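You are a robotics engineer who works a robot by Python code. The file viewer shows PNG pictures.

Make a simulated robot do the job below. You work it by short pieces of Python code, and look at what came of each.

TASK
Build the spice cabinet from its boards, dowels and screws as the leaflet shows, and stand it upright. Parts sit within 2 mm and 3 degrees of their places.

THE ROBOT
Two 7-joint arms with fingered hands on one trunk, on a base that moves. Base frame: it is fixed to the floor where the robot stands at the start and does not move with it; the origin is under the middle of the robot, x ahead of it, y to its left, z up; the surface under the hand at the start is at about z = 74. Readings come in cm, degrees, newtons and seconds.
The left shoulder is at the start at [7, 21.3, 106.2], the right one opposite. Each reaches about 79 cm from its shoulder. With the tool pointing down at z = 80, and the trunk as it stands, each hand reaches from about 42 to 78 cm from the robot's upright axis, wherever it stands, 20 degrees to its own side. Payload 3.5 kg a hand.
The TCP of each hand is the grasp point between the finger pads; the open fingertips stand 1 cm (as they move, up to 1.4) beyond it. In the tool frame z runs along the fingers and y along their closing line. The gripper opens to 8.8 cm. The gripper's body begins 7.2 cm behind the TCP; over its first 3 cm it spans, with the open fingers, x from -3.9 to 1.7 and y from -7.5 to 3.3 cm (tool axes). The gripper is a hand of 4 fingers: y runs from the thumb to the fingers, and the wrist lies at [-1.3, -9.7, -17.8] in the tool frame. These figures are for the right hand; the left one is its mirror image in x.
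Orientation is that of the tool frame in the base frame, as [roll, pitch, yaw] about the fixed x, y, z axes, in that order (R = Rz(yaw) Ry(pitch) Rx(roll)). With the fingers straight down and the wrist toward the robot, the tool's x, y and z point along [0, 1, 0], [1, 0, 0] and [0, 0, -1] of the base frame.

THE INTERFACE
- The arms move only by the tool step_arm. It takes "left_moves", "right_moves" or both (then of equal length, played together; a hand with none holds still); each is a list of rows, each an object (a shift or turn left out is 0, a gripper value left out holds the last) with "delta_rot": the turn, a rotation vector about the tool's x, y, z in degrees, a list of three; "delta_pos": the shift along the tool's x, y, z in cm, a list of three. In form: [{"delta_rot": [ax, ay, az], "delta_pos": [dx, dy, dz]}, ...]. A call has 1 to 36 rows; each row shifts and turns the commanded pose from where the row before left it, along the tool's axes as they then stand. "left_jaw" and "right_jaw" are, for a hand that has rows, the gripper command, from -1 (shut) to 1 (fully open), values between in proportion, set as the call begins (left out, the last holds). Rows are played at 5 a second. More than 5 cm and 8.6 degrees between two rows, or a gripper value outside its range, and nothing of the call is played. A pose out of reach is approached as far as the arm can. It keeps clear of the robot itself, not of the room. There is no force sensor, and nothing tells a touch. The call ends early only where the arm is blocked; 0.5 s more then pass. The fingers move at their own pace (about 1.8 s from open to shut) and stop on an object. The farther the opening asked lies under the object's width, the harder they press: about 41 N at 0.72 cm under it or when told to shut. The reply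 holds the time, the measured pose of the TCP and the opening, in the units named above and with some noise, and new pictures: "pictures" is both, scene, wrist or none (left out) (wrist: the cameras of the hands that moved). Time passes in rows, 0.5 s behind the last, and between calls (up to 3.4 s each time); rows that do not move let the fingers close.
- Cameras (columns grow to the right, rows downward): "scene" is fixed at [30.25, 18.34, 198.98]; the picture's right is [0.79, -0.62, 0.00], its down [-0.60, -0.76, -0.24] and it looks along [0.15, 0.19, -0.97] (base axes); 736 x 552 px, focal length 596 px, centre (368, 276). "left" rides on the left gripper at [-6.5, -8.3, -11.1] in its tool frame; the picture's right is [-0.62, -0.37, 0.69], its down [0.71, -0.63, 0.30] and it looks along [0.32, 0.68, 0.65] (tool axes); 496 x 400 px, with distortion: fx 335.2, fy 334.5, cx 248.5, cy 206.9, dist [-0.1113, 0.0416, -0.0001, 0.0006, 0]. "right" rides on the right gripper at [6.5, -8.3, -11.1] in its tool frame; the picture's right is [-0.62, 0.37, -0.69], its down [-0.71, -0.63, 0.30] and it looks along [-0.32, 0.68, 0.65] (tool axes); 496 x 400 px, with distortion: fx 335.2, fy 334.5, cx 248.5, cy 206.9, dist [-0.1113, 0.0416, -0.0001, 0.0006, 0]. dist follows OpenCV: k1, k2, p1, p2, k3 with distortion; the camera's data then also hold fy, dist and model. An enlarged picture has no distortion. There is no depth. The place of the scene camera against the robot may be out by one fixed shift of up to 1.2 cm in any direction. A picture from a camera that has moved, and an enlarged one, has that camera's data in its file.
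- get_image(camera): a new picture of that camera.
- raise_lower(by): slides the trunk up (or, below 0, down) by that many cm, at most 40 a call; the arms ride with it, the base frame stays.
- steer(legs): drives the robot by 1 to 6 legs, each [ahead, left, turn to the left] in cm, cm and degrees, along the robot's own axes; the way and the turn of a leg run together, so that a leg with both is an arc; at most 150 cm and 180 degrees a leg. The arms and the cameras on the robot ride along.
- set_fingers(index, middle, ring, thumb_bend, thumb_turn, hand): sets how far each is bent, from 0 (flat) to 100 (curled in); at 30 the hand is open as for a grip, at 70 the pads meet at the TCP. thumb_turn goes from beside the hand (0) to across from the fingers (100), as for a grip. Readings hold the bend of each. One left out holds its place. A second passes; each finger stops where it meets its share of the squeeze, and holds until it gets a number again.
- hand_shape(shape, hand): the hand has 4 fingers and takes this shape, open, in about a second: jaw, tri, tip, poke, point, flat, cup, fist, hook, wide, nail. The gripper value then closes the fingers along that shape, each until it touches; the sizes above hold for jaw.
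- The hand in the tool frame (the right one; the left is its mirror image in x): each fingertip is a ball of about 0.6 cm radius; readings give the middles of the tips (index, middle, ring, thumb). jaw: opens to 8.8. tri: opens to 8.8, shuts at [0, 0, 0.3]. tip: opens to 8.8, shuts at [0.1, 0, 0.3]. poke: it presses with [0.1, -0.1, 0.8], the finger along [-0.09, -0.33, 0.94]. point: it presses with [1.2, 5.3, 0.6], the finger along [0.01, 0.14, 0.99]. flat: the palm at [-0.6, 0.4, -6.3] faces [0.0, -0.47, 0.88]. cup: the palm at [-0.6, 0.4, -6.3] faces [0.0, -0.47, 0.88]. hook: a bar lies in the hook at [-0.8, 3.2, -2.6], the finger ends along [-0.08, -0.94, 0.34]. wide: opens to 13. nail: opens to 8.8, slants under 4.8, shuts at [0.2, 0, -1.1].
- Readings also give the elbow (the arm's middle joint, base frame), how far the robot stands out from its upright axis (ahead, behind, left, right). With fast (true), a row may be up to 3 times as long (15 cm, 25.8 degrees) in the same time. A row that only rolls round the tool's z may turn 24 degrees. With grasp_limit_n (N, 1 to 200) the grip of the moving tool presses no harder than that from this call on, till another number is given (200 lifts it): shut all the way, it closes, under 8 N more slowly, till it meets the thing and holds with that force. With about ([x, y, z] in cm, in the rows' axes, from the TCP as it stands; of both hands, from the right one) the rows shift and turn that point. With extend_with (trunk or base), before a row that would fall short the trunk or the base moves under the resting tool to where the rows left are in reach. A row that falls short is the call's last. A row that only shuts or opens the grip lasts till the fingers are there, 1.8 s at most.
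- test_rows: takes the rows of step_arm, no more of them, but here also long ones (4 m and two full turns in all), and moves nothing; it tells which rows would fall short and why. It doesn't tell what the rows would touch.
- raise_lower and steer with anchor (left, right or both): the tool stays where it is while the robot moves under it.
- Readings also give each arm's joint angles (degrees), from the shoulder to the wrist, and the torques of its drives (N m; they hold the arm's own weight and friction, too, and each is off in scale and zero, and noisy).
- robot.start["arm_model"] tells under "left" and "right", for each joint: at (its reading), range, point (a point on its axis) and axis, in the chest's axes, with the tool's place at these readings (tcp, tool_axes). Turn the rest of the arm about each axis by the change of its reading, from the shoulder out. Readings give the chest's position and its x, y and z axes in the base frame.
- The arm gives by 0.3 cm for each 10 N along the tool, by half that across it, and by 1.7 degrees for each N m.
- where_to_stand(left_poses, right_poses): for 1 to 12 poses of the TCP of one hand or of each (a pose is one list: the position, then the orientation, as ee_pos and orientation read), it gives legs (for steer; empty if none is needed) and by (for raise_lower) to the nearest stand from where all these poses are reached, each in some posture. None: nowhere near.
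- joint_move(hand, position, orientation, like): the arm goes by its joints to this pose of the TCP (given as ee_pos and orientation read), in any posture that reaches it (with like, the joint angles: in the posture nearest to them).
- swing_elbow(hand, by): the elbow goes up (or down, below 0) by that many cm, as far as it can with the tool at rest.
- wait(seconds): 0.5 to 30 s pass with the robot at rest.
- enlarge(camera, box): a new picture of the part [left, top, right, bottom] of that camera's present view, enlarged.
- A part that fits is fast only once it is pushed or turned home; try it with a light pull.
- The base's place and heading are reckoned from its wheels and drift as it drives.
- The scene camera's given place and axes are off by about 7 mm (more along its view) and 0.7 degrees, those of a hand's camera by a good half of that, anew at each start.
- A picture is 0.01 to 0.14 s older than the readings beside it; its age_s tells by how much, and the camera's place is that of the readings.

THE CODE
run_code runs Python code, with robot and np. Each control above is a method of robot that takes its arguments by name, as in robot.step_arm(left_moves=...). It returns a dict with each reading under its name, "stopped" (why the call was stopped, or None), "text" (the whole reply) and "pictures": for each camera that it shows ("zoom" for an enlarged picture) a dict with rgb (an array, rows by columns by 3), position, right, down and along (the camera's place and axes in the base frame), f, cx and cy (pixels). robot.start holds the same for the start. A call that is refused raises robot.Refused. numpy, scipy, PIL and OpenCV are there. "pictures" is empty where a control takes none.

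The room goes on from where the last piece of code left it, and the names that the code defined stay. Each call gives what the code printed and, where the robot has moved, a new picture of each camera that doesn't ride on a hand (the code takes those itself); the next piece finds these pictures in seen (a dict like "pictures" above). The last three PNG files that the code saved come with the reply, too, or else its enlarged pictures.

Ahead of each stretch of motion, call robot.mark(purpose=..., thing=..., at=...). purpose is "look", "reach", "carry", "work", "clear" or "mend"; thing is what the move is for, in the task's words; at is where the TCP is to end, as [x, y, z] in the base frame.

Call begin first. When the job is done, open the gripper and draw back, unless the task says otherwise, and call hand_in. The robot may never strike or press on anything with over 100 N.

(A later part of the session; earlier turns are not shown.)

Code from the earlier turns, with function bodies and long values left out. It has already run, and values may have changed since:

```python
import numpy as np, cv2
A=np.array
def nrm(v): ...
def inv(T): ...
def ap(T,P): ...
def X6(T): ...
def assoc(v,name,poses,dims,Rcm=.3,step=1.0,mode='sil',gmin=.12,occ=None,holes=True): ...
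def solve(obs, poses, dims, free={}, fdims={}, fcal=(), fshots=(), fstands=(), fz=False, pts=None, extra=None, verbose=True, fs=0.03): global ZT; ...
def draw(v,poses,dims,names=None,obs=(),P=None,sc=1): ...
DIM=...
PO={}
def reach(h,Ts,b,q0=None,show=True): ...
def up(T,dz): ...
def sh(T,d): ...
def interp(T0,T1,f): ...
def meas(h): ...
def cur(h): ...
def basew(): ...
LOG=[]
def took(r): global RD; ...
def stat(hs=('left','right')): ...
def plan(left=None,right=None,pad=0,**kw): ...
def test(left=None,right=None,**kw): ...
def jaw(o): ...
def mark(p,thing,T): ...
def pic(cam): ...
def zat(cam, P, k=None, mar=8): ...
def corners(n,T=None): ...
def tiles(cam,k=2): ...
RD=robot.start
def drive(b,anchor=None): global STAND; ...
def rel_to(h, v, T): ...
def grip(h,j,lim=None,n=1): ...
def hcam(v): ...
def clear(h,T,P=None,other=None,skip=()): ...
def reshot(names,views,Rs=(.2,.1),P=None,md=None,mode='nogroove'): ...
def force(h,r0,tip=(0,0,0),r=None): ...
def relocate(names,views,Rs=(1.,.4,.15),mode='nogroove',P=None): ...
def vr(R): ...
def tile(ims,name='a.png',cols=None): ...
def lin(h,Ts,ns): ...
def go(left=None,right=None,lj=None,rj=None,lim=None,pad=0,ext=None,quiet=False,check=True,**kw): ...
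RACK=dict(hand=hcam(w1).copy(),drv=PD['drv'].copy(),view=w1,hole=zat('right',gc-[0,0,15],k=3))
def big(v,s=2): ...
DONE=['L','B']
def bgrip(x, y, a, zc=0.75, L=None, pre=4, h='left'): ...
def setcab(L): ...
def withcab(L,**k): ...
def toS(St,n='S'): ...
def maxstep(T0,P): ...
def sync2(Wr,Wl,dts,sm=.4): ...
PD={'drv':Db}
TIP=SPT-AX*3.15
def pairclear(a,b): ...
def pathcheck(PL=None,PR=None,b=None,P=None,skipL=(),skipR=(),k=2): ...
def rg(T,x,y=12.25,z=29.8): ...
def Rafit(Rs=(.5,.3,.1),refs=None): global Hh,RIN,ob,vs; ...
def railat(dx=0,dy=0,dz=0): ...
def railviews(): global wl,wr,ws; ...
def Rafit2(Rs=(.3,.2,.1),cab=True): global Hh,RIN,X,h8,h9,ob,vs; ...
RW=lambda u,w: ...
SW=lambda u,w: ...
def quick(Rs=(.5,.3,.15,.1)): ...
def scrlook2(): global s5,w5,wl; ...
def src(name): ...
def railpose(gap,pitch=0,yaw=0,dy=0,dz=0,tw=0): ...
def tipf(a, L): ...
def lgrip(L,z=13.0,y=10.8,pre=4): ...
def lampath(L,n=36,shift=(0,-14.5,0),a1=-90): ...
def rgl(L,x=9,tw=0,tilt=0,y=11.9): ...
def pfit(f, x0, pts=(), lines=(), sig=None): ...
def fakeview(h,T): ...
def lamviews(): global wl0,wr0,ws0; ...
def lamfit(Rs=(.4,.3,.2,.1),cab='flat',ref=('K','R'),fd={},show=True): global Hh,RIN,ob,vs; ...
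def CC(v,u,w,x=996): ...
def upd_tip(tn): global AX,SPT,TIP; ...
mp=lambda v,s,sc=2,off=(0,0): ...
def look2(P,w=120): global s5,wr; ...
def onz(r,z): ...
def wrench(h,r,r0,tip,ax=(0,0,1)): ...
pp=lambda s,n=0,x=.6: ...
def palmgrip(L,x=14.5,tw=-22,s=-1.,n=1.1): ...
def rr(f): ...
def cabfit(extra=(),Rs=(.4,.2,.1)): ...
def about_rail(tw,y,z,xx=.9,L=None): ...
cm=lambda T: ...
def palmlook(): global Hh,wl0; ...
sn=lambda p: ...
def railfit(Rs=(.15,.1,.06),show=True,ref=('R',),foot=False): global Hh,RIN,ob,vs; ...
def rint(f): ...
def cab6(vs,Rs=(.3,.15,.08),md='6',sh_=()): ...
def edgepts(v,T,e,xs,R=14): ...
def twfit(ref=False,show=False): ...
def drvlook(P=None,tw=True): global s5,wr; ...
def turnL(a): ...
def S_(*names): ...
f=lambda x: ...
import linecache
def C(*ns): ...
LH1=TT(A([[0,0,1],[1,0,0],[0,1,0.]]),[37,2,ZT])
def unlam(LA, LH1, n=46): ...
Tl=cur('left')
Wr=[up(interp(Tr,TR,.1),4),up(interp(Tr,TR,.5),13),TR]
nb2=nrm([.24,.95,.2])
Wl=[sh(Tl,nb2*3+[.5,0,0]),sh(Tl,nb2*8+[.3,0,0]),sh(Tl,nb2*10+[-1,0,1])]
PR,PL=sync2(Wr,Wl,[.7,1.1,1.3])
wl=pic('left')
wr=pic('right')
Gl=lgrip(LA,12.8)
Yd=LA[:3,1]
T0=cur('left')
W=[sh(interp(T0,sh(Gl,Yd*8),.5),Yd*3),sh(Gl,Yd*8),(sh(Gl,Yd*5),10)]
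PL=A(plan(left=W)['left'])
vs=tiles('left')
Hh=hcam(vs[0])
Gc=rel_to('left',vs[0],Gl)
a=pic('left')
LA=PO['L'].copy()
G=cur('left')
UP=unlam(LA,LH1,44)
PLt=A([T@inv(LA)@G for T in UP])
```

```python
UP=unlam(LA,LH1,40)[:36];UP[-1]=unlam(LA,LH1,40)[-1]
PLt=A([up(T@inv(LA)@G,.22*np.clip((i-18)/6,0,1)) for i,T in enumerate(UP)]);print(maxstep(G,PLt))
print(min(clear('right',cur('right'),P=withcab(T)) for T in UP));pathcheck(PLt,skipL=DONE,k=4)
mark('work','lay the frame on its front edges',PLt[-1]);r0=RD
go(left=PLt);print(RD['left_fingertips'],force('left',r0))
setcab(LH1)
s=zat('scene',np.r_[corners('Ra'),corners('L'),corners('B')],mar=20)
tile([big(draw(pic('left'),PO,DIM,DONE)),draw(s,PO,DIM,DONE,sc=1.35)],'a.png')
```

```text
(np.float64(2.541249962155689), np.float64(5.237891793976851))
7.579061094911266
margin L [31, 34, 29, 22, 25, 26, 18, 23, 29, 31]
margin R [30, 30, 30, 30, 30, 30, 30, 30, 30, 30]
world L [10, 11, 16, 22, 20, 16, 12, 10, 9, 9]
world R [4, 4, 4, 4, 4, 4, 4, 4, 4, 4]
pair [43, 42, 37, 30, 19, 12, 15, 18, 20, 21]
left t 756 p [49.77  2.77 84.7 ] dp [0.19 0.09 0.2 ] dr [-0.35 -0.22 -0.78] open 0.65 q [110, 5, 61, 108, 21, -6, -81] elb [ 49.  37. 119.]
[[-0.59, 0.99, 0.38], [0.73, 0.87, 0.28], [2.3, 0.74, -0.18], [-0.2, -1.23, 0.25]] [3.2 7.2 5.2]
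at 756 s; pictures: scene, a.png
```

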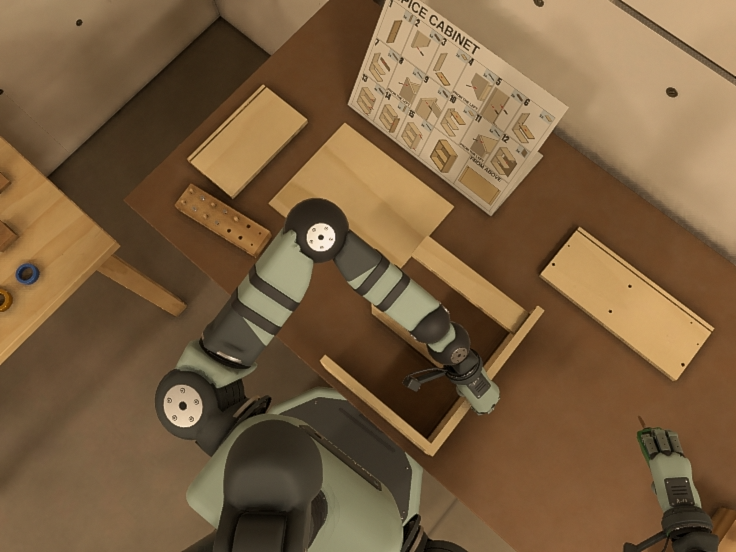

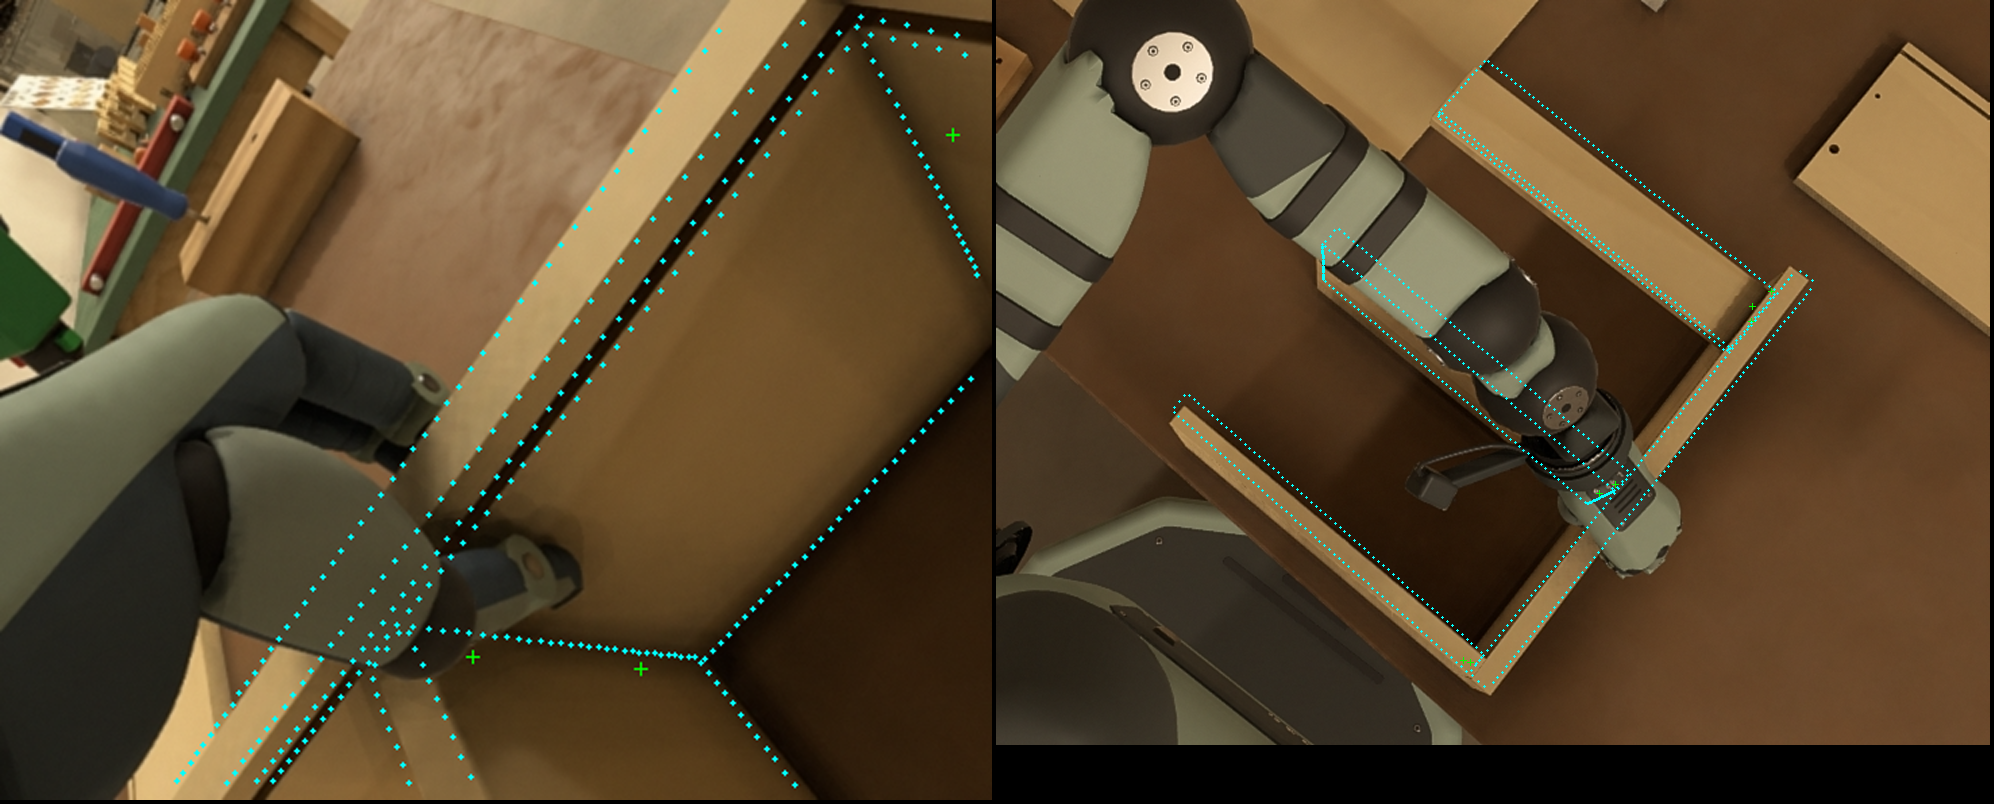

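```python
def hfit(Rs=(.8,.4,.2,.1),extra=()):
    L0=PO['L'].copy();P_=np.vstack([corners(n) for n in DONE])
    sv=[zat('scene',P_,mar=15)]+list(extra)
    for Rc in Rs:
        ob=sum([assoc(v,k,PO,DIM,Rc,mode='sil',step=.4) for k in DONE for v in sv],[]);solve(ob,PO,DIM,{tuple(DONE):[0,1,5]},fs=Rc/5,verbose=False)
    print('cab moved',X6(inv(L0)@PO['L']).round(2),'origin',PO['L'][:3,3].round(2));return sv[0]
s=hfit();LH=PO['L'].copy()
T0=cur('left');G=bgrip(22.9,9.5,90,zc=15.75,pre=4);Gp=sh(G,LH[:3,0]*8)
W=[(up(T0,-.2),2),(up(T0,-.2001),.0002),(up(T0,5.5),12),up(sh(interp(T0,Gp,.3),[0,2,0]),13),up(sh(interp(T0,Gp,.75),[0,6,0]),12),up(sh(Gp,[0,1,0]),3),Gp]
PL=A(plan(left=W)['left']);print(len(PL));pathcheck(PL);print([round(clear('left',T),1) for T in PL[::2]])
bD=[1,-3,-5,110]
for f in(0,.5,1):
    bb=basew()+(A(bD)-basew())*f;print(reach('left',[Gp],bb,show=False),reach('right',[cur('right')],bb,RD['right_joint angles']))
test(left=PL)
```

```text
cab moved [-0.35  0.   -0.14  0.    1.36  0.  ] origin [36.86  1.65 73.98]
25
margin L [30, 30, 31, 33, 26, 21, 18, 18, 19, 22, 26, 33, 36]
margin R [30, 30, 30, 30, 30, 30, 30, 30, 30, 30, 30, 30, 30]
world L [0, 0, 0, 2, 5, 8, 8, 8, 8, 8, 5, 3, 1]
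world R [4, 4, 4, 4, 4, 4, 4, 4, 4, 4, 4, 4, 4]
pair [21, 21, 21, 21, 23, 27, 32, 38, 43, 48, 51, 54, 54]
[np.float64(-0.2), np.float64(-0.3), np.float64(0.3), np.float64(2.4), np.float64(5.0), np.float64(7.7), np.float64(8.2), np.float64(7.7), np.float64(7.5), np.float64(7.8), np.float64(5.4), np.float64(2.5), np.float64(0.9)]
 q [ 106.  107.   86.  114.   44.  -23. -118.] err 0.0 mar 30 elb [ 20. -37. 108.] wr [ 47. -34. 109.]
36.553421431535206 29.819115174162818
 q [ 116.   82.   67.  112.   30.  -10. -105.] err 0.0 mar 32 elb [ 21. -45. 112.] wr [ 47. -34. 109.]
33.82417796473494 31.908972818415553
 q [116.  52.  56. 100.  14.  -4. -92.] err 0.0 mar 44 elb [ 23. -48. 117.] wr [ 47. -34. 109.]
24.708949079017213 43.99305844805483
25 rows: every row is in reach
left fingertips at the last pose, as now bent (base frame): [[46.3, 41.7, 84.2], [46.3, 41.8, 82.9], [46.2, 42.2, 81.3], [44.1, 41.5, 83.6]]
at 756 s; pictures: scene, 2530_zoom.png
```

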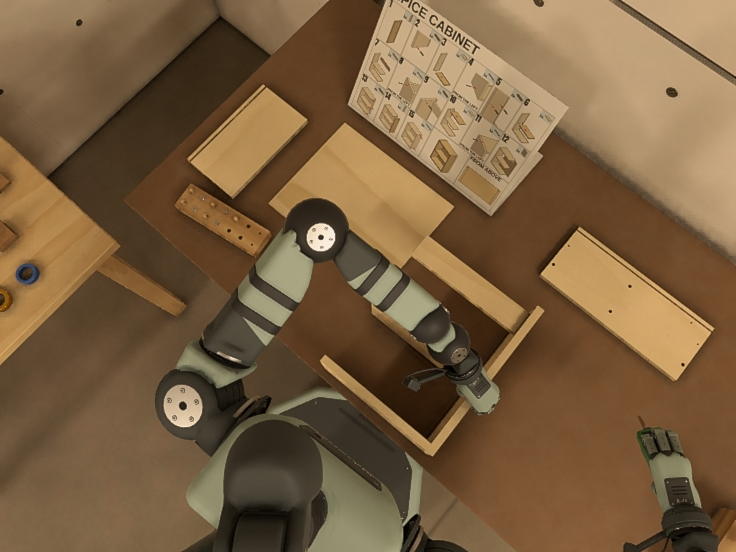

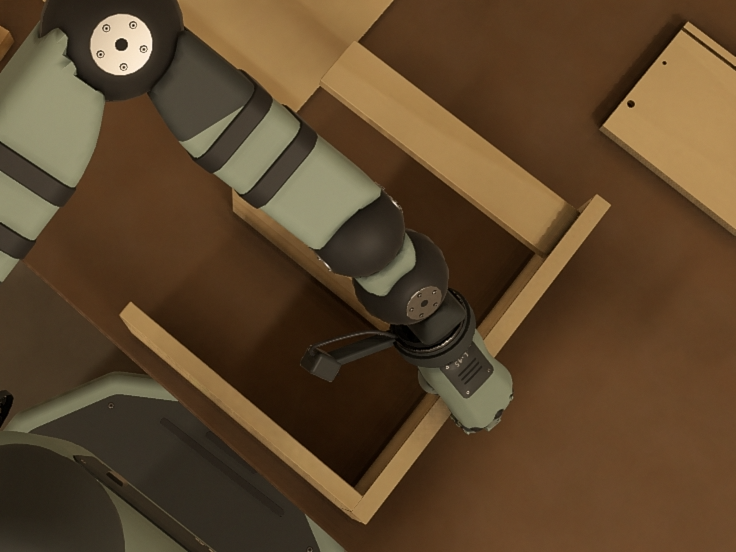

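```python
Gp=up(sh(G,LH[:3,0]*7.5),3)
W=[(up(T0,-.2),2),(up(T0,-.2001),.0002),(up(T0,5.5),12),up(sh(interp(T0,Gp,.3),[0,2,0]),12),up(sh(interp(T0,Gp,.75),[0,6,0]),10),Gp]
PL=A(plan(left=W)['left']);print([round(float(clear('left',T)),1) for T in PL[::2]])
mark('reach','shelf (to tip the frame onto its left side)',G)
go(left=PL,lj=jaw(4.4))
drive(bD[:3],anchor='both');stat()
s=hfit(Rs=(.4,.2,.1));LH=PO['L'].copy()
vs=tiles('left')+tiles('right')
ob=relocate(['L','S','B','Ra','R'],vs)
tile([big(draw(pic('left'),PO,DIM,DONE)),big(draw(pic('right'),PO,DIM,DONE+['R']))],'a.png')
```

```text
[-0.2, -0.3, 0.4, 2.4, 5.1, 7.7, 8.1, 7.7, 7.7, 7.7, 4.8, 3.9]
left t 763 p [52.46 32.9  86.59] dp [0.58 0.49 0.11] dr [ 0.19 -0.09 -0.74] open 4.32 q [69, 74, 49, 112, -47, -28, -30] elb [ 28.  63. 104.]
base [  1.   -3.4  -4.4 109.7]
left t 768 p [52.53 33.16 86.37] dp [ 0.64  0.74 -0.11] dr [-0.1   0.1  -0.65] open 4.32 q [36, 58, 99, 37, -76, -63, 30] elb [23. 40. 96.]
right t 768 p [ 60.63 -23.36  96.61] dp [0.84 0.82 0.18] dr [-0.01  0.02  0.8 ] open 2.41 q [112, 53, 64, 100, 19, -4, -94] elb [ 24. -49. 116.]
cab moved [0.03 0.   0.02 0.   0.04 0.  ] origin [36.87  1.67 73.98]
edges 395 med 0.011 p90 0.057 | pts 11 med 0.007 max 0.049
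stand 14 shift at work [-0.06 -0.   -0.  ] yaw 0.14 [0.04 0.05 0.06]
at 768 s; pictures: scene, a.png
```

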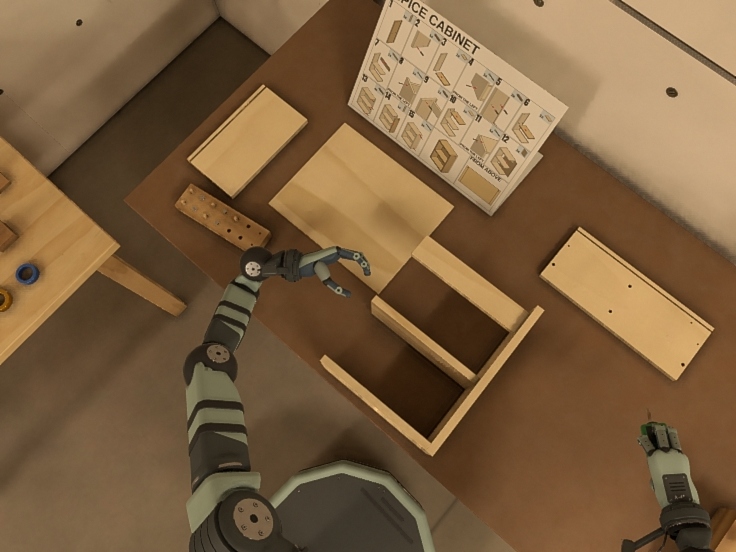

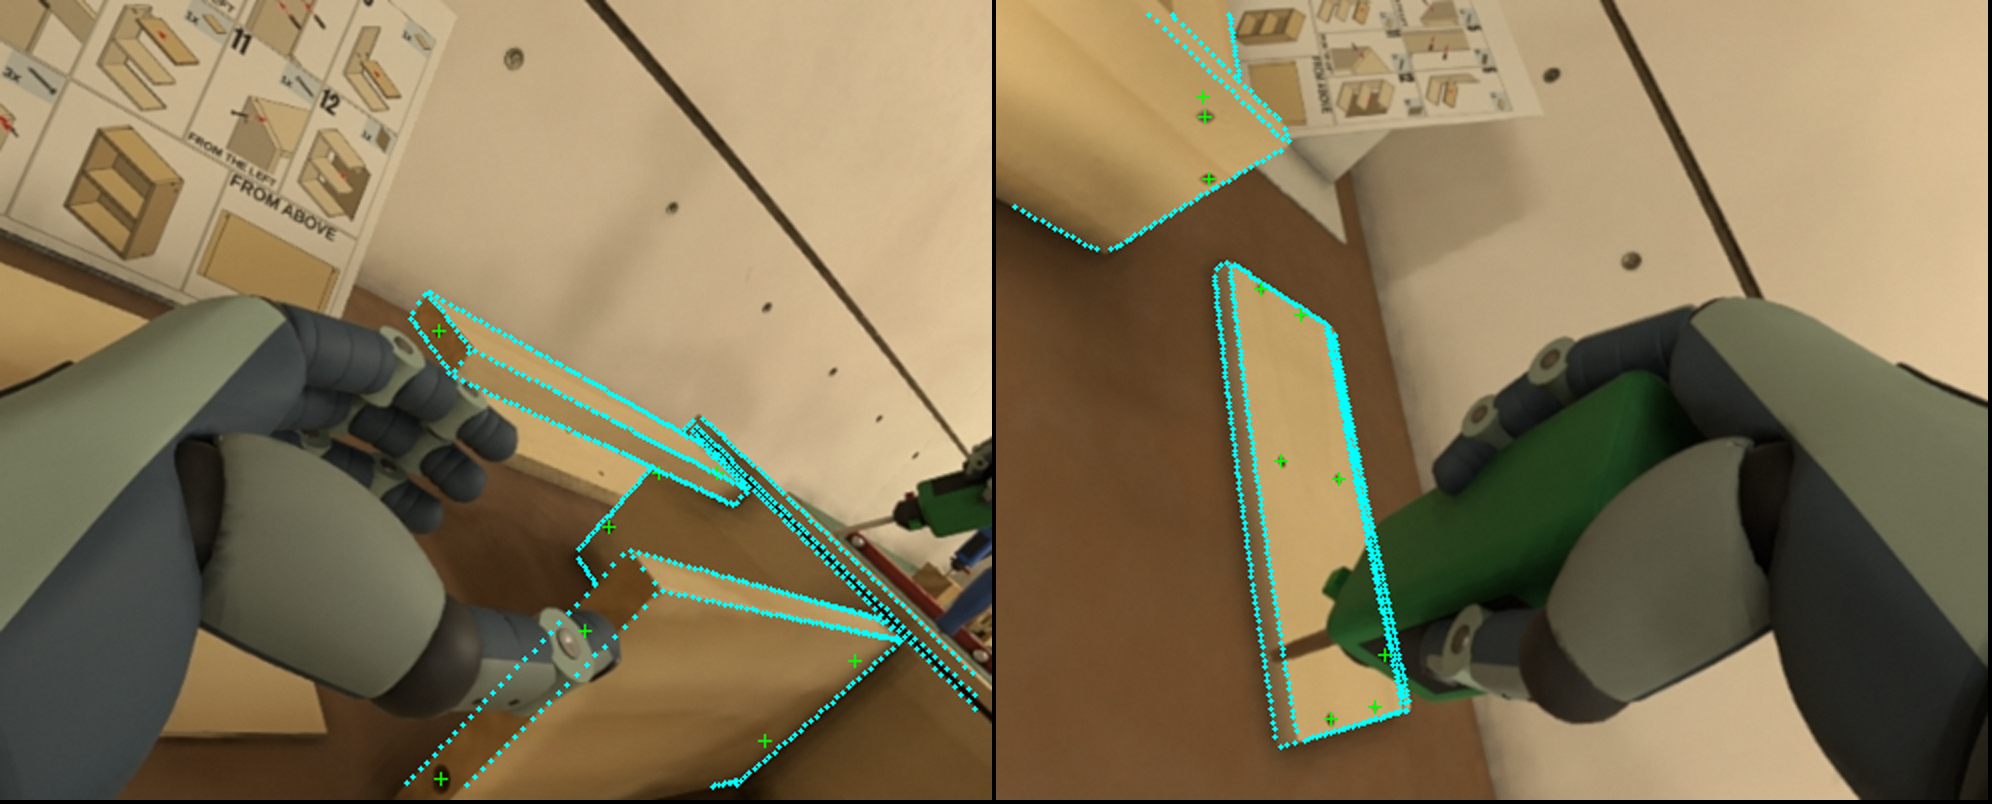

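```python
for r in LOG[-16:]:
    print(r['time_s'],r.get('right_opening'),r.get('right_bend'),r.get('right_fingertips'))
wr=pic('right');s=zat('scene',ap(meas('right'),[[0,0,-5],[0,0,16]]),mar=25);w=zat('left',ap(meas('right'),[[0,0,-5],[0,0,16]]),mar=15)
tile([big(draw(wr,PO,DIM,[],P=ap(meas('right'),[TIP]))),draw(s,PO,DIM,[],P=ap(meas('right'),[TIP]))],'a.png');tile([big(w)],'b.png')
print([k for k in RD if 'right' in k])
```

```text
717.1 2.59 [57.0, 54.0, 52.0, 60.0, 100.0] [[0.73, 1.92, 0.26], [-0.9, 2.27, 0.27], [-2.37, 2.59, 0.02], [-0.91, -2.5, 0.08]]
718.4 2.61 [57.0, 54.0, 52.0, 60.0, 100.0] [[0.47, 2.08, 0.3], [-0.98, 2.26, 0.27], [-2.49, 2.59, -0.04], [-0.72, -2.56, 0.23]]
720.6 2.64 [56.0, 55.0, 53.0, 60.0, 100.0] [[0.47, 2.08, 0.3], [-0.98, 2.26, 0.27], [-2.49, 2.52, 0.02], [-0.4, -2.51, 0.22]]
723.6 2.61 [56.0, 55.0, 54.0, 60.0, 100.0] [[0.69, 2.15, 0.26], [-1.1, 2.18, 0.27], [-2.48, 2.39, 0.0], [-0.43, -2.6, 0.19]]
727.0 2.6 [57.0, 54.0, 52.0, 60.0, 100.0] [[0.74, 2.09, 0.29], [-0.93, 2.4, 0.23], [-2.36, 2.57, 0.02], [-0.62, -2.5, 0.22]]
731.3 2.56 [57.0, 54.0, 51.0, 60.0, 100.0] [[0.77, 1.99, 0.33], [-0.88, 2.4, 0.41], [-2.34, 2.72, -0.03], [-0.74, -2.44, 0.14]]
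732.6 2.54 [57.0, 54.0, 51.0, 60.0, 100.0] [[0.77, 1.99, 0.33], [-0.88, 2.4, 0.41], [-2.34, 2.72, -0.03], [-0.81, -2.55, 0.04]]
734.7 2.53 [56.0, 54.0, 52.0, 60.0, 100.0] [[0.82, 2.14, 0.28], [-0.88, 2.4, 0.41], [-2.26, 2.63, -0.01], [-0.68, -2.5, 0.26]]
739.8 2.52 [57.0, 54.0, 52.0, 60.0, 100.0] [[0.63, 2.1, 0.34], [-0.88, 2.4, 0.41], [-2.3, 2.71, -0.01], [-0.77, -2.47, 0.13]]
740.6 2.52 [57.0, 54.0, 52.0, 60.0, 100.0] [[0.63, 2.1, 0.34], [-0.88, 2.4, 0.41], [-2.3, 2.71, -0.01], [-0.77, -2.47, 0.13]]
744.5 2.53 [56.0, 54.0, 52.0, 60.0, 100.0] [[0.63, 2.1, 0.34], [-1.0, 2.35, 0.32], [-2.35, 2.65, -0.01], [-0.77, -2.47, 0.13]]
745.9 2.53 [57.0, 54.0, 51.0, 60.0, 100.0] [[0.55, 2.15, 0.38], [-1.0, 2.35, 0.32], [-2.47, 2.64, -0.03], [-0.92, -2.53, 0.17]]
748.7 2.53 [57.0, 54.0, 51.0, 60.0, 100.0] [[0.55, 2.15, 0.38], [-1.0, 2.35, 0.32], [-2.47, 2.64, -0.03], [-0.92, -2.53, 0.17]]
756.2 2.53 [57.0, 54.0, 51.0, 60.0, 100.0] [[0.55, 2.15, 0.38], [-1.0, 2.35, 0.32], [-2.47, 2.64, -0.03], [-1.01, -2.49, 0.1]]
762.6 2.55 [57.0, 54.0, 51.0, 60.0, 100.0] [[0.55, 2.15, 0.38], [-1.12, 2.44, 0.33], [-2.54, 2.71, 0.04], [-1.01, -2.49, 0.1]]
767.5 2.41 [67.0, 52.0, 51.0, 60.0, 100.0] [[0.87, 1.18, 0.04], [-1.33, 2.62, 0.3], [-2.76, 2.75, -0.02], [-1.09, -2.34, 0.08]]
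['right_ee_pos', 'right_orientation', 'right_opening', 'right_shape', 'right_bend', 'right_fingertips', 'right_joint angles', 'right_joint torques', 'right_elbow']
at 768 s; pictures: a.png, b.png
```

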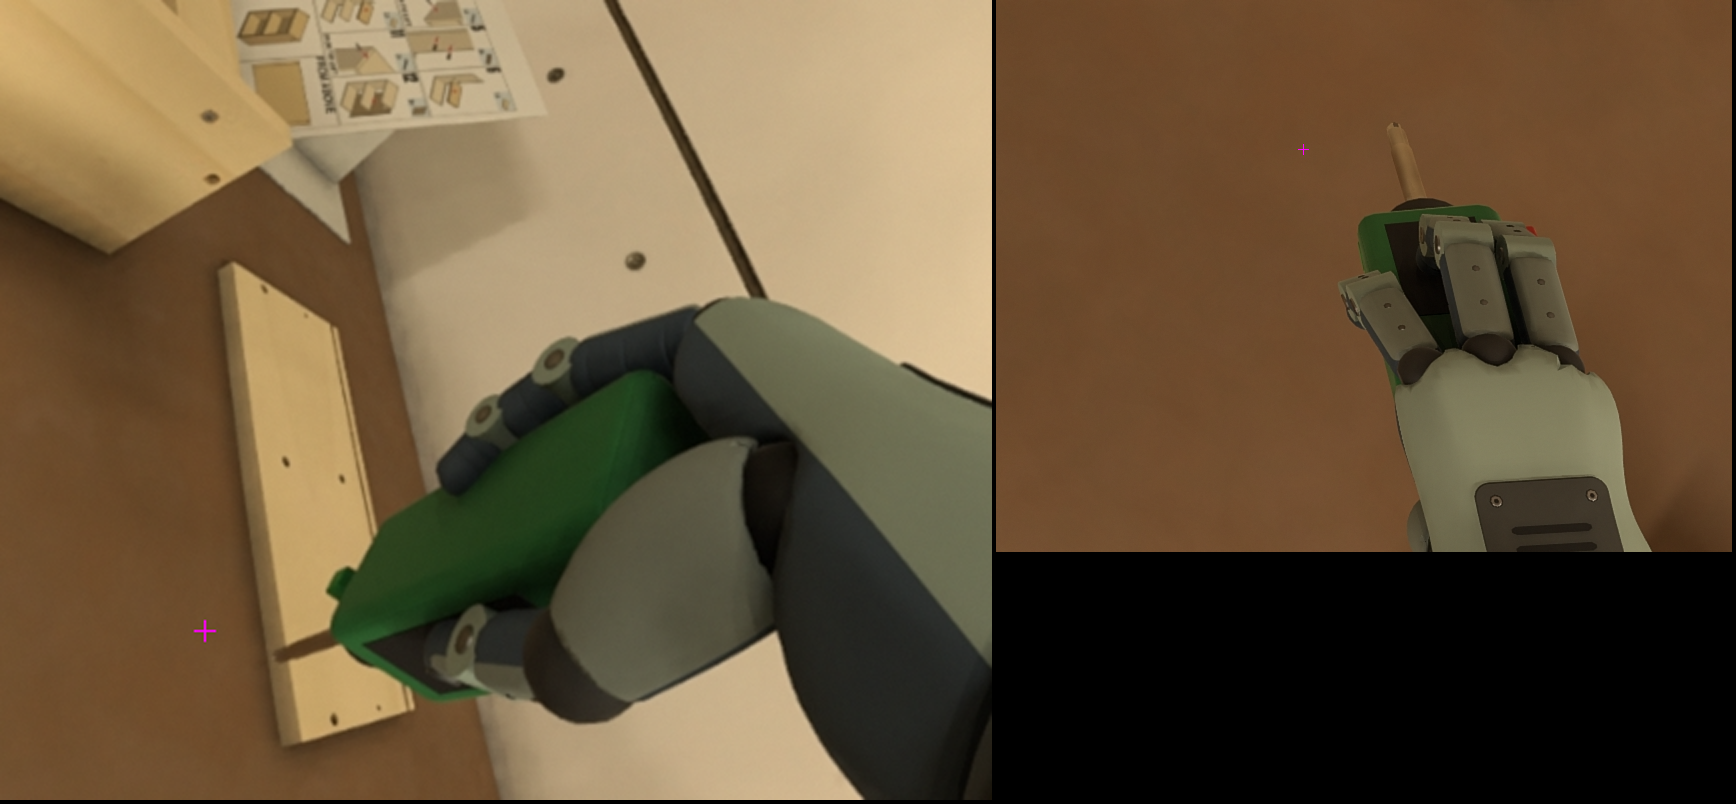

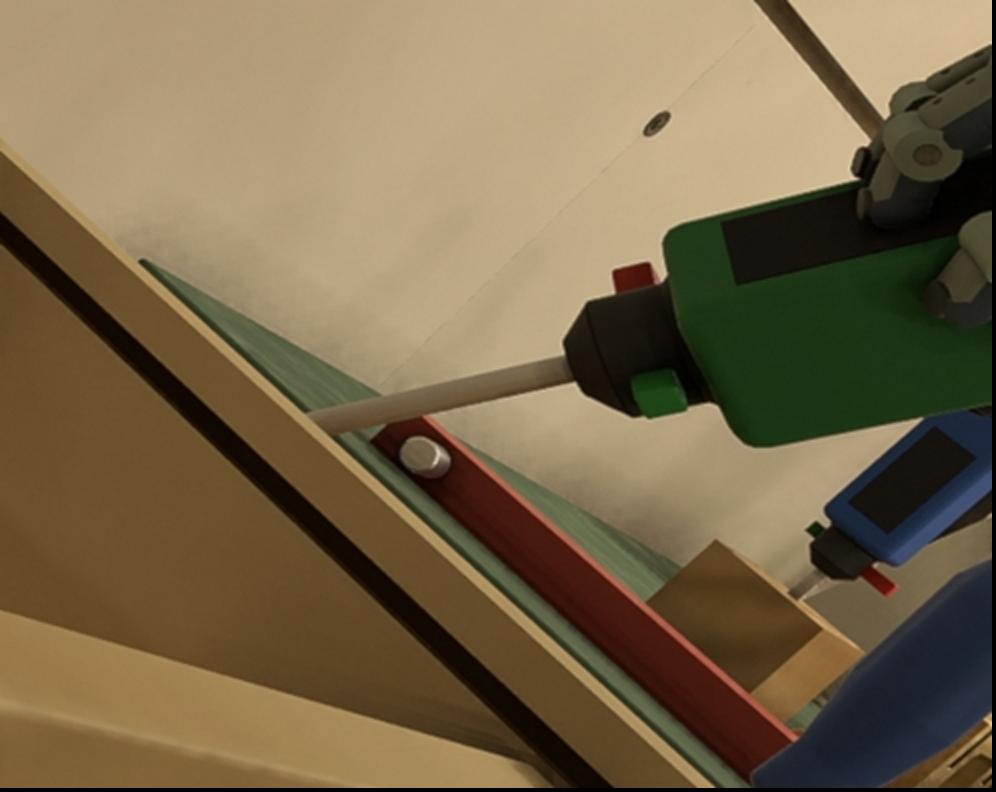

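```python
print(RACK)
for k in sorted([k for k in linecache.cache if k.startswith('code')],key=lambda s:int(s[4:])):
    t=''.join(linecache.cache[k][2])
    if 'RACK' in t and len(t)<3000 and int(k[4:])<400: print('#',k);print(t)
S_('drvmeas')
```

```text
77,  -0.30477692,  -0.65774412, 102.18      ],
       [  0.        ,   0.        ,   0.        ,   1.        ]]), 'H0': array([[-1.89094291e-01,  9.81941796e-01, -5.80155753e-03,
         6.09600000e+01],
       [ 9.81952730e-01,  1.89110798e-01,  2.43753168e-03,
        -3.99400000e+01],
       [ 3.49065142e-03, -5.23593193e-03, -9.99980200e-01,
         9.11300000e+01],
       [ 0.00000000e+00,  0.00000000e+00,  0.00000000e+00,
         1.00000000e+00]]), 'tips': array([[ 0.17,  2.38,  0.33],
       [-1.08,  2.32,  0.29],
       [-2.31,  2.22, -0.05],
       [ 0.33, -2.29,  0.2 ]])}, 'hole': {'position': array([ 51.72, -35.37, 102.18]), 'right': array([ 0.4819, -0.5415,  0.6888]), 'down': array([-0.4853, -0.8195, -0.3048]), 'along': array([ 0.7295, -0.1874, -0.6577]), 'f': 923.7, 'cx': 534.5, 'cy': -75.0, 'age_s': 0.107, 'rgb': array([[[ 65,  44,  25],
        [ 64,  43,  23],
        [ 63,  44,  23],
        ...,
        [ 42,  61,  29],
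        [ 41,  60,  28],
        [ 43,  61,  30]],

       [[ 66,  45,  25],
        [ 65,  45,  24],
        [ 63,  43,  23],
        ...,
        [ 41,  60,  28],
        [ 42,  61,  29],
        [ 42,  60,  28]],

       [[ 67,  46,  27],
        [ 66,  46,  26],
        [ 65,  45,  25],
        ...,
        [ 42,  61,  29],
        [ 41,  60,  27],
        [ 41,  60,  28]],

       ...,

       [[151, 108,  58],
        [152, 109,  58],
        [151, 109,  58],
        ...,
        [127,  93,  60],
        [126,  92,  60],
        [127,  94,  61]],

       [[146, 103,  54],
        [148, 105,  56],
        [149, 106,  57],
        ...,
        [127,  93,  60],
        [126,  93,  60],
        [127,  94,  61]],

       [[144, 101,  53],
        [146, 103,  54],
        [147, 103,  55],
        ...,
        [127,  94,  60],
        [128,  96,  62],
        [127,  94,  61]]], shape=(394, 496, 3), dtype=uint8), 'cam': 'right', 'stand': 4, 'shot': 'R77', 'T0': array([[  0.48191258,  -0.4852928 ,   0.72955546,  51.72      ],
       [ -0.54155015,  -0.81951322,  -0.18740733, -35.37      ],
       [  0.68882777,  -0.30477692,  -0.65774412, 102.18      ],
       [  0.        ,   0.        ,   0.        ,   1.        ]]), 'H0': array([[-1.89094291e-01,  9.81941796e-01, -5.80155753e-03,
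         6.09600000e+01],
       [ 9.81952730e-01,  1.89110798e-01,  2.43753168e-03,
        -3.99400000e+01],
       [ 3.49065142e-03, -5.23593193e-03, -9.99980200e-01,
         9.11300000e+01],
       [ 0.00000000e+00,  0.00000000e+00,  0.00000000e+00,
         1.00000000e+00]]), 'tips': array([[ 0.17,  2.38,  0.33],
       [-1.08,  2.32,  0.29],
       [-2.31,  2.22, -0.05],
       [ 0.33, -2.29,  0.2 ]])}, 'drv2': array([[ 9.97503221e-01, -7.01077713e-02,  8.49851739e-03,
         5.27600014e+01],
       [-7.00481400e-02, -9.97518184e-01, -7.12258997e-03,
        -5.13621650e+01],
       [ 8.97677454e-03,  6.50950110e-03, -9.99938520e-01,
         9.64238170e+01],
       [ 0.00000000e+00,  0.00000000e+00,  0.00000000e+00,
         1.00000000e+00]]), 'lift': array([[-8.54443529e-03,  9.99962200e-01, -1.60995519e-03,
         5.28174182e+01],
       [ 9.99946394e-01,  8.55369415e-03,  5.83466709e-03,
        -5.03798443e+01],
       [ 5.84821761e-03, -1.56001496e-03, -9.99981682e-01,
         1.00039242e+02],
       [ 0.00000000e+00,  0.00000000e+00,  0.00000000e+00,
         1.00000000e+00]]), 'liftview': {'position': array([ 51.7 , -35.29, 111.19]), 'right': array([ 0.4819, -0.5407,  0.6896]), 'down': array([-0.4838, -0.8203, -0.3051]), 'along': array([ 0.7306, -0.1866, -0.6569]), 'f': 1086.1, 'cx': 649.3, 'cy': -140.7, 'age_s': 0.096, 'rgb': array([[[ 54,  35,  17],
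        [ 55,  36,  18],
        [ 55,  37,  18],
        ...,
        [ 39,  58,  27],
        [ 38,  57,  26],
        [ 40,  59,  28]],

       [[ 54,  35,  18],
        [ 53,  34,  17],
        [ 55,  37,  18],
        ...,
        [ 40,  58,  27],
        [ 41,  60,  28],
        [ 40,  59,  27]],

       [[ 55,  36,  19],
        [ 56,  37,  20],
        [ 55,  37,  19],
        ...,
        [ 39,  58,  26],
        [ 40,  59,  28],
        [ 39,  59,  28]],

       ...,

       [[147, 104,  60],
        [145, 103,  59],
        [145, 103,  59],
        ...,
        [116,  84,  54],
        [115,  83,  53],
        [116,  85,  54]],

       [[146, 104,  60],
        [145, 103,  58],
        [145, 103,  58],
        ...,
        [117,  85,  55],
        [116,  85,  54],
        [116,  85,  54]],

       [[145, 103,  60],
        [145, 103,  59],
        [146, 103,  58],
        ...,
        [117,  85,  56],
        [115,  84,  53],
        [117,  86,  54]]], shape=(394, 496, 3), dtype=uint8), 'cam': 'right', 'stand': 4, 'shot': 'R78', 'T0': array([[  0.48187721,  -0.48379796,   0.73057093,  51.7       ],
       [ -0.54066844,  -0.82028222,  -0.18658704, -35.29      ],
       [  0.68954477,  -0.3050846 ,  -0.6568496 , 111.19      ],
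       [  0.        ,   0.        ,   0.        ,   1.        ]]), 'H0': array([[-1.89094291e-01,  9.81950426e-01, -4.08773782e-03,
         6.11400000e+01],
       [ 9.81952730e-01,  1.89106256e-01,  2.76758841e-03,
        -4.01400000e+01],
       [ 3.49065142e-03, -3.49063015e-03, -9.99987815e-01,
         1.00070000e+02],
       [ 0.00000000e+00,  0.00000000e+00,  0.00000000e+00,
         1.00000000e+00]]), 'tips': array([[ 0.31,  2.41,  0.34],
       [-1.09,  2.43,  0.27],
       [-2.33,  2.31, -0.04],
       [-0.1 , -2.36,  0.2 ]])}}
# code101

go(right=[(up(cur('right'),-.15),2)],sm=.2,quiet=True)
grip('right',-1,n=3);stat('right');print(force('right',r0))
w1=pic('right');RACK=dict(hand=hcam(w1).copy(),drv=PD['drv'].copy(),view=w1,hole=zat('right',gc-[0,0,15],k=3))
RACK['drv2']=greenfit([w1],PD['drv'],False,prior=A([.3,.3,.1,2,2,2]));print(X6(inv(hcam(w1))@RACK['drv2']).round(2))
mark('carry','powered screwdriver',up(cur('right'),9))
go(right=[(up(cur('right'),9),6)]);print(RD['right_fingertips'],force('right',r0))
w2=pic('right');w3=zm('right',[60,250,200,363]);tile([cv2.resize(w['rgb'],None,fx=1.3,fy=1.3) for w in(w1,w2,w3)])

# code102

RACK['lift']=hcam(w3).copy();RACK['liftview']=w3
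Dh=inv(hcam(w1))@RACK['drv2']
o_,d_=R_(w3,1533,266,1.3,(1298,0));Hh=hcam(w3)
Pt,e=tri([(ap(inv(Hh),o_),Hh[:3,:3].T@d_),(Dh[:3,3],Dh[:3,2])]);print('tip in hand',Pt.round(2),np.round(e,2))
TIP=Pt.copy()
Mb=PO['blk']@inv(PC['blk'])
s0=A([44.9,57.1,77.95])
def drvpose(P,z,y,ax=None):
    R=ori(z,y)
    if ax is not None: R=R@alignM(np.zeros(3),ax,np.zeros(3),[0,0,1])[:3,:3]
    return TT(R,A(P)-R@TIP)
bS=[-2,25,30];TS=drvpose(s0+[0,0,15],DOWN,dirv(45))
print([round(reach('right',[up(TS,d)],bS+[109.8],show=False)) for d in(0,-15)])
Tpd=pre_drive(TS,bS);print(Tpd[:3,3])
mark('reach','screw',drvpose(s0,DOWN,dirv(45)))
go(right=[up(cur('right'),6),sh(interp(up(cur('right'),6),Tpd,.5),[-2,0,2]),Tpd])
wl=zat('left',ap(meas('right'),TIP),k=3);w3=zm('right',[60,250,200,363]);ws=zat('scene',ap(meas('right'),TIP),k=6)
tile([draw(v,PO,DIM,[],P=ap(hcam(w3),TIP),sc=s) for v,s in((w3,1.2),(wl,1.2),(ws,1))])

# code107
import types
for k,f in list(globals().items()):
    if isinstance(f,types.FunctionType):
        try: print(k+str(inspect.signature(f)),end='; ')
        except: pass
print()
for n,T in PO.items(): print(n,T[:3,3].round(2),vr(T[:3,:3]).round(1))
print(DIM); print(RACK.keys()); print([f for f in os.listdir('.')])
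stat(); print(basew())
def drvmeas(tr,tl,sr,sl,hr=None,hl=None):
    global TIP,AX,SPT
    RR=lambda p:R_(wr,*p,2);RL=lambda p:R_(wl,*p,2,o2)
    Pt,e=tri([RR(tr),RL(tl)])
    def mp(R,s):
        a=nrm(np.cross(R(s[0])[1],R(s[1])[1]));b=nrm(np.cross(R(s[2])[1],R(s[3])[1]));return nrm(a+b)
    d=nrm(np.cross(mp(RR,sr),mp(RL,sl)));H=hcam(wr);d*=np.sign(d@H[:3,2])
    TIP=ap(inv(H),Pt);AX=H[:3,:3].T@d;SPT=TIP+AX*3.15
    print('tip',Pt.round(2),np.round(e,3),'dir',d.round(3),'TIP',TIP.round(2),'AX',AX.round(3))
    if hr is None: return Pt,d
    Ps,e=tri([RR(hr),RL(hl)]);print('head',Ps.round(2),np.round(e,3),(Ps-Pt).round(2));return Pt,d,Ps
at 768 s; pictures: none, as the robot has not moved
```

```python
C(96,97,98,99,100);S_('greenfit')
print(RACK['hand'].round(3),RACK['drv2'].round(3),PD.keys())
s=zat('scene',A([[52.8,-51.3,81.5],[62,-51,97],[45,-60,74]]),mar=25)
tile([draw(s,PO,DIM,[],P=A([[52.9,-51.4,81.5]])),big(RACK['hole'],1)],'a.png');tile([big(RACK['view']),big(RACK['liftview'])],'b.png')
```

```text
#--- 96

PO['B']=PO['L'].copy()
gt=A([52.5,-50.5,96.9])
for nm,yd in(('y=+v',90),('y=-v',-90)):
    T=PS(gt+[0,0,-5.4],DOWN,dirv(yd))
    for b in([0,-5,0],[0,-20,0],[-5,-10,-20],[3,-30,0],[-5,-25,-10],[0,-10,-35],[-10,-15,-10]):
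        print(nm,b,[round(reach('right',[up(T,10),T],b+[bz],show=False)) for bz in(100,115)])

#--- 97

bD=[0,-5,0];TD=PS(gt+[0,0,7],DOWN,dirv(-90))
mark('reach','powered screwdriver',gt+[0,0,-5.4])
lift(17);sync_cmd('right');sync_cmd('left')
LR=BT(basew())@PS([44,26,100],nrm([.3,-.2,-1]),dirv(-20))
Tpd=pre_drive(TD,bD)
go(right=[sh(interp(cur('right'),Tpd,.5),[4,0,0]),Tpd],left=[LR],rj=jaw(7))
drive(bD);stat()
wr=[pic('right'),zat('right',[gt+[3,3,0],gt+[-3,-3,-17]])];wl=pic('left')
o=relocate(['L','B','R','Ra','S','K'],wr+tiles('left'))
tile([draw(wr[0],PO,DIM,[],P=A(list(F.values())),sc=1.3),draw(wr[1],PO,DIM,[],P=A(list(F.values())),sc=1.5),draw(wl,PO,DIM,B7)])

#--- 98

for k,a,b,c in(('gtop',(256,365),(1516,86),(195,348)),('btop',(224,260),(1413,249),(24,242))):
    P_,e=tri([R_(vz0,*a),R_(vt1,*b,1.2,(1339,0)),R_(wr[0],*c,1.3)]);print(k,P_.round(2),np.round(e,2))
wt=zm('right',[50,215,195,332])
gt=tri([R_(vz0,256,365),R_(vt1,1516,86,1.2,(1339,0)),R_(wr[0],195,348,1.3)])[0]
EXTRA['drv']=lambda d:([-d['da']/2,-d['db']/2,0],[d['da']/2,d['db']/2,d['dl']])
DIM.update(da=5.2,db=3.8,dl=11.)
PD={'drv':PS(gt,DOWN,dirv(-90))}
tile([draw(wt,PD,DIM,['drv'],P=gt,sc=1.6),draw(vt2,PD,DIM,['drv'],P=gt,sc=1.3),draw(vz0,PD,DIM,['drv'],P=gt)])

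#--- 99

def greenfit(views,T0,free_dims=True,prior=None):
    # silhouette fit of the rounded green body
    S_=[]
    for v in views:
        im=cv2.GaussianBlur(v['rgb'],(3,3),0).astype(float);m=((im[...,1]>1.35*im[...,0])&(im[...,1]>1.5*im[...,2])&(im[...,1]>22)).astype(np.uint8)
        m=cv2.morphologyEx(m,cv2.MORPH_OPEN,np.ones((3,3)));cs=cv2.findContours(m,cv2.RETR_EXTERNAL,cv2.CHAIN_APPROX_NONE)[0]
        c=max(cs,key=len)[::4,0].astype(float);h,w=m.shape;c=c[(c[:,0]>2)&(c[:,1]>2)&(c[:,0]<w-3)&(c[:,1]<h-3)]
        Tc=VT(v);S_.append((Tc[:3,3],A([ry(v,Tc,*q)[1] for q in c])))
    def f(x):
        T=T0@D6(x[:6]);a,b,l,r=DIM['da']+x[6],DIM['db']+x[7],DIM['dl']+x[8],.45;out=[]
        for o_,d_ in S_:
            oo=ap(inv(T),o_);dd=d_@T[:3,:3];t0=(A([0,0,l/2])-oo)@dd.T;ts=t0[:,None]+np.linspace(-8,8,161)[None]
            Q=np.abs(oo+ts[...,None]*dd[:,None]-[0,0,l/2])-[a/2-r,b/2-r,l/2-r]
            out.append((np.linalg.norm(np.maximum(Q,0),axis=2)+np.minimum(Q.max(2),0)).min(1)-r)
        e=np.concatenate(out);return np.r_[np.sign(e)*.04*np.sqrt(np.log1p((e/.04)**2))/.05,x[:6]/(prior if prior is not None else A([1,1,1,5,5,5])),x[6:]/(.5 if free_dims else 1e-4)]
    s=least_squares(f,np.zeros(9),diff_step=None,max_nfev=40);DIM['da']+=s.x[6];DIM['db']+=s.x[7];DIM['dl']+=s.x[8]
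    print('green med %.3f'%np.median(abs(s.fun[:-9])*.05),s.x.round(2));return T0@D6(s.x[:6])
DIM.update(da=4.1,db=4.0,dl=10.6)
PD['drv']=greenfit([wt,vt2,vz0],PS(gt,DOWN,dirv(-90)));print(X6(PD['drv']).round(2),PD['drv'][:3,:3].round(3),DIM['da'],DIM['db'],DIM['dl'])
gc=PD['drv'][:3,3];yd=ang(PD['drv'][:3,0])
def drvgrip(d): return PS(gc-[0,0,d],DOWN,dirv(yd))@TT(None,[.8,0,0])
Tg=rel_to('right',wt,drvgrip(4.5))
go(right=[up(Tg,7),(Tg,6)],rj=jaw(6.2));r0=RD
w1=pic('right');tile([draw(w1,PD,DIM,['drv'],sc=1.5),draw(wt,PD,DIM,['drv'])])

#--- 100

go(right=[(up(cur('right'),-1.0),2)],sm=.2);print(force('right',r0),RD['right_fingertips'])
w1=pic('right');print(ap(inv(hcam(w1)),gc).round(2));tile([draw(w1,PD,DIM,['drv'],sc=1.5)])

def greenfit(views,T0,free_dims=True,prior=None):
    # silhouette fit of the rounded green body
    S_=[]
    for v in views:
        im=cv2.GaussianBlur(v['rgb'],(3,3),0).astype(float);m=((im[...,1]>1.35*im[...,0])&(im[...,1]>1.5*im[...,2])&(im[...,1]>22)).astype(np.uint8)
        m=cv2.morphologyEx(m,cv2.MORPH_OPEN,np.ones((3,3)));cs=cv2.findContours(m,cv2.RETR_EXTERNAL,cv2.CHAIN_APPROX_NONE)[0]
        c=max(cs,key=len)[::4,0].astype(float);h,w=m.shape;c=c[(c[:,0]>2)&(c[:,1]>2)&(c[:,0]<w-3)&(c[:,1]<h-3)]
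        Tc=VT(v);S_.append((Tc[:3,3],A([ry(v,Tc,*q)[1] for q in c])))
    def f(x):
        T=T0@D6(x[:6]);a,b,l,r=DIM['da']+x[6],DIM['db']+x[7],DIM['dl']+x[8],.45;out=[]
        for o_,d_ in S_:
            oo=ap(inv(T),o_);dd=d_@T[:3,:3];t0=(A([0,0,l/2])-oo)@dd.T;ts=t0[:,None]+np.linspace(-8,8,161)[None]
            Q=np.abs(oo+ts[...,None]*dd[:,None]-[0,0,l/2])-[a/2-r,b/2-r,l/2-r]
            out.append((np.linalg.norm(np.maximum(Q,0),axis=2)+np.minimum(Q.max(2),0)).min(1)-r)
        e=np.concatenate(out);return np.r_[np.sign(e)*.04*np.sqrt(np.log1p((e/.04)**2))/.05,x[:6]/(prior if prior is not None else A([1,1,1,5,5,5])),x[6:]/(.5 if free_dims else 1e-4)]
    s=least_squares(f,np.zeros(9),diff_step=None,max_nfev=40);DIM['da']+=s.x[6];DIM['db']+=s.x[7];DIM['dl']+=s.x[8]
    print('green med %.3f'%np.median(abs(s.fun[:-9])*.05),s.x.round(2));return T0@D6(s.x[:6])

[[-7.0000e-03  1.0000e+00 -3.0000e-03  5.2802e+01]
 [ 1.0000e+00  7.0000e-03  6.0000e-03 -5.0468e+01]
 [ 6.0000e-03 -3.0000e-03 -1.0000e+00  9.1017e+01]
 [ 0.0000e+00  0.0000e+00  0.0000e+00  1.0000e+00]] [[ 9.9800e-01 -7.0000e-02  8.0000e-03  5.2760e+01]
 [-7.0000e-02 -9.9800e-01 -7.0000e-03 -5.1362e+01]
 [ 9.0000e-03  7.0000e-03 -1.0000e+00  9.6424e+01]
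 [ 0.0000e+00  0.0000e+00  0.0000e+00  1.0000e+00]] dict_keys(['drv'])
at 768 s; pictures: a.png, b.png
```

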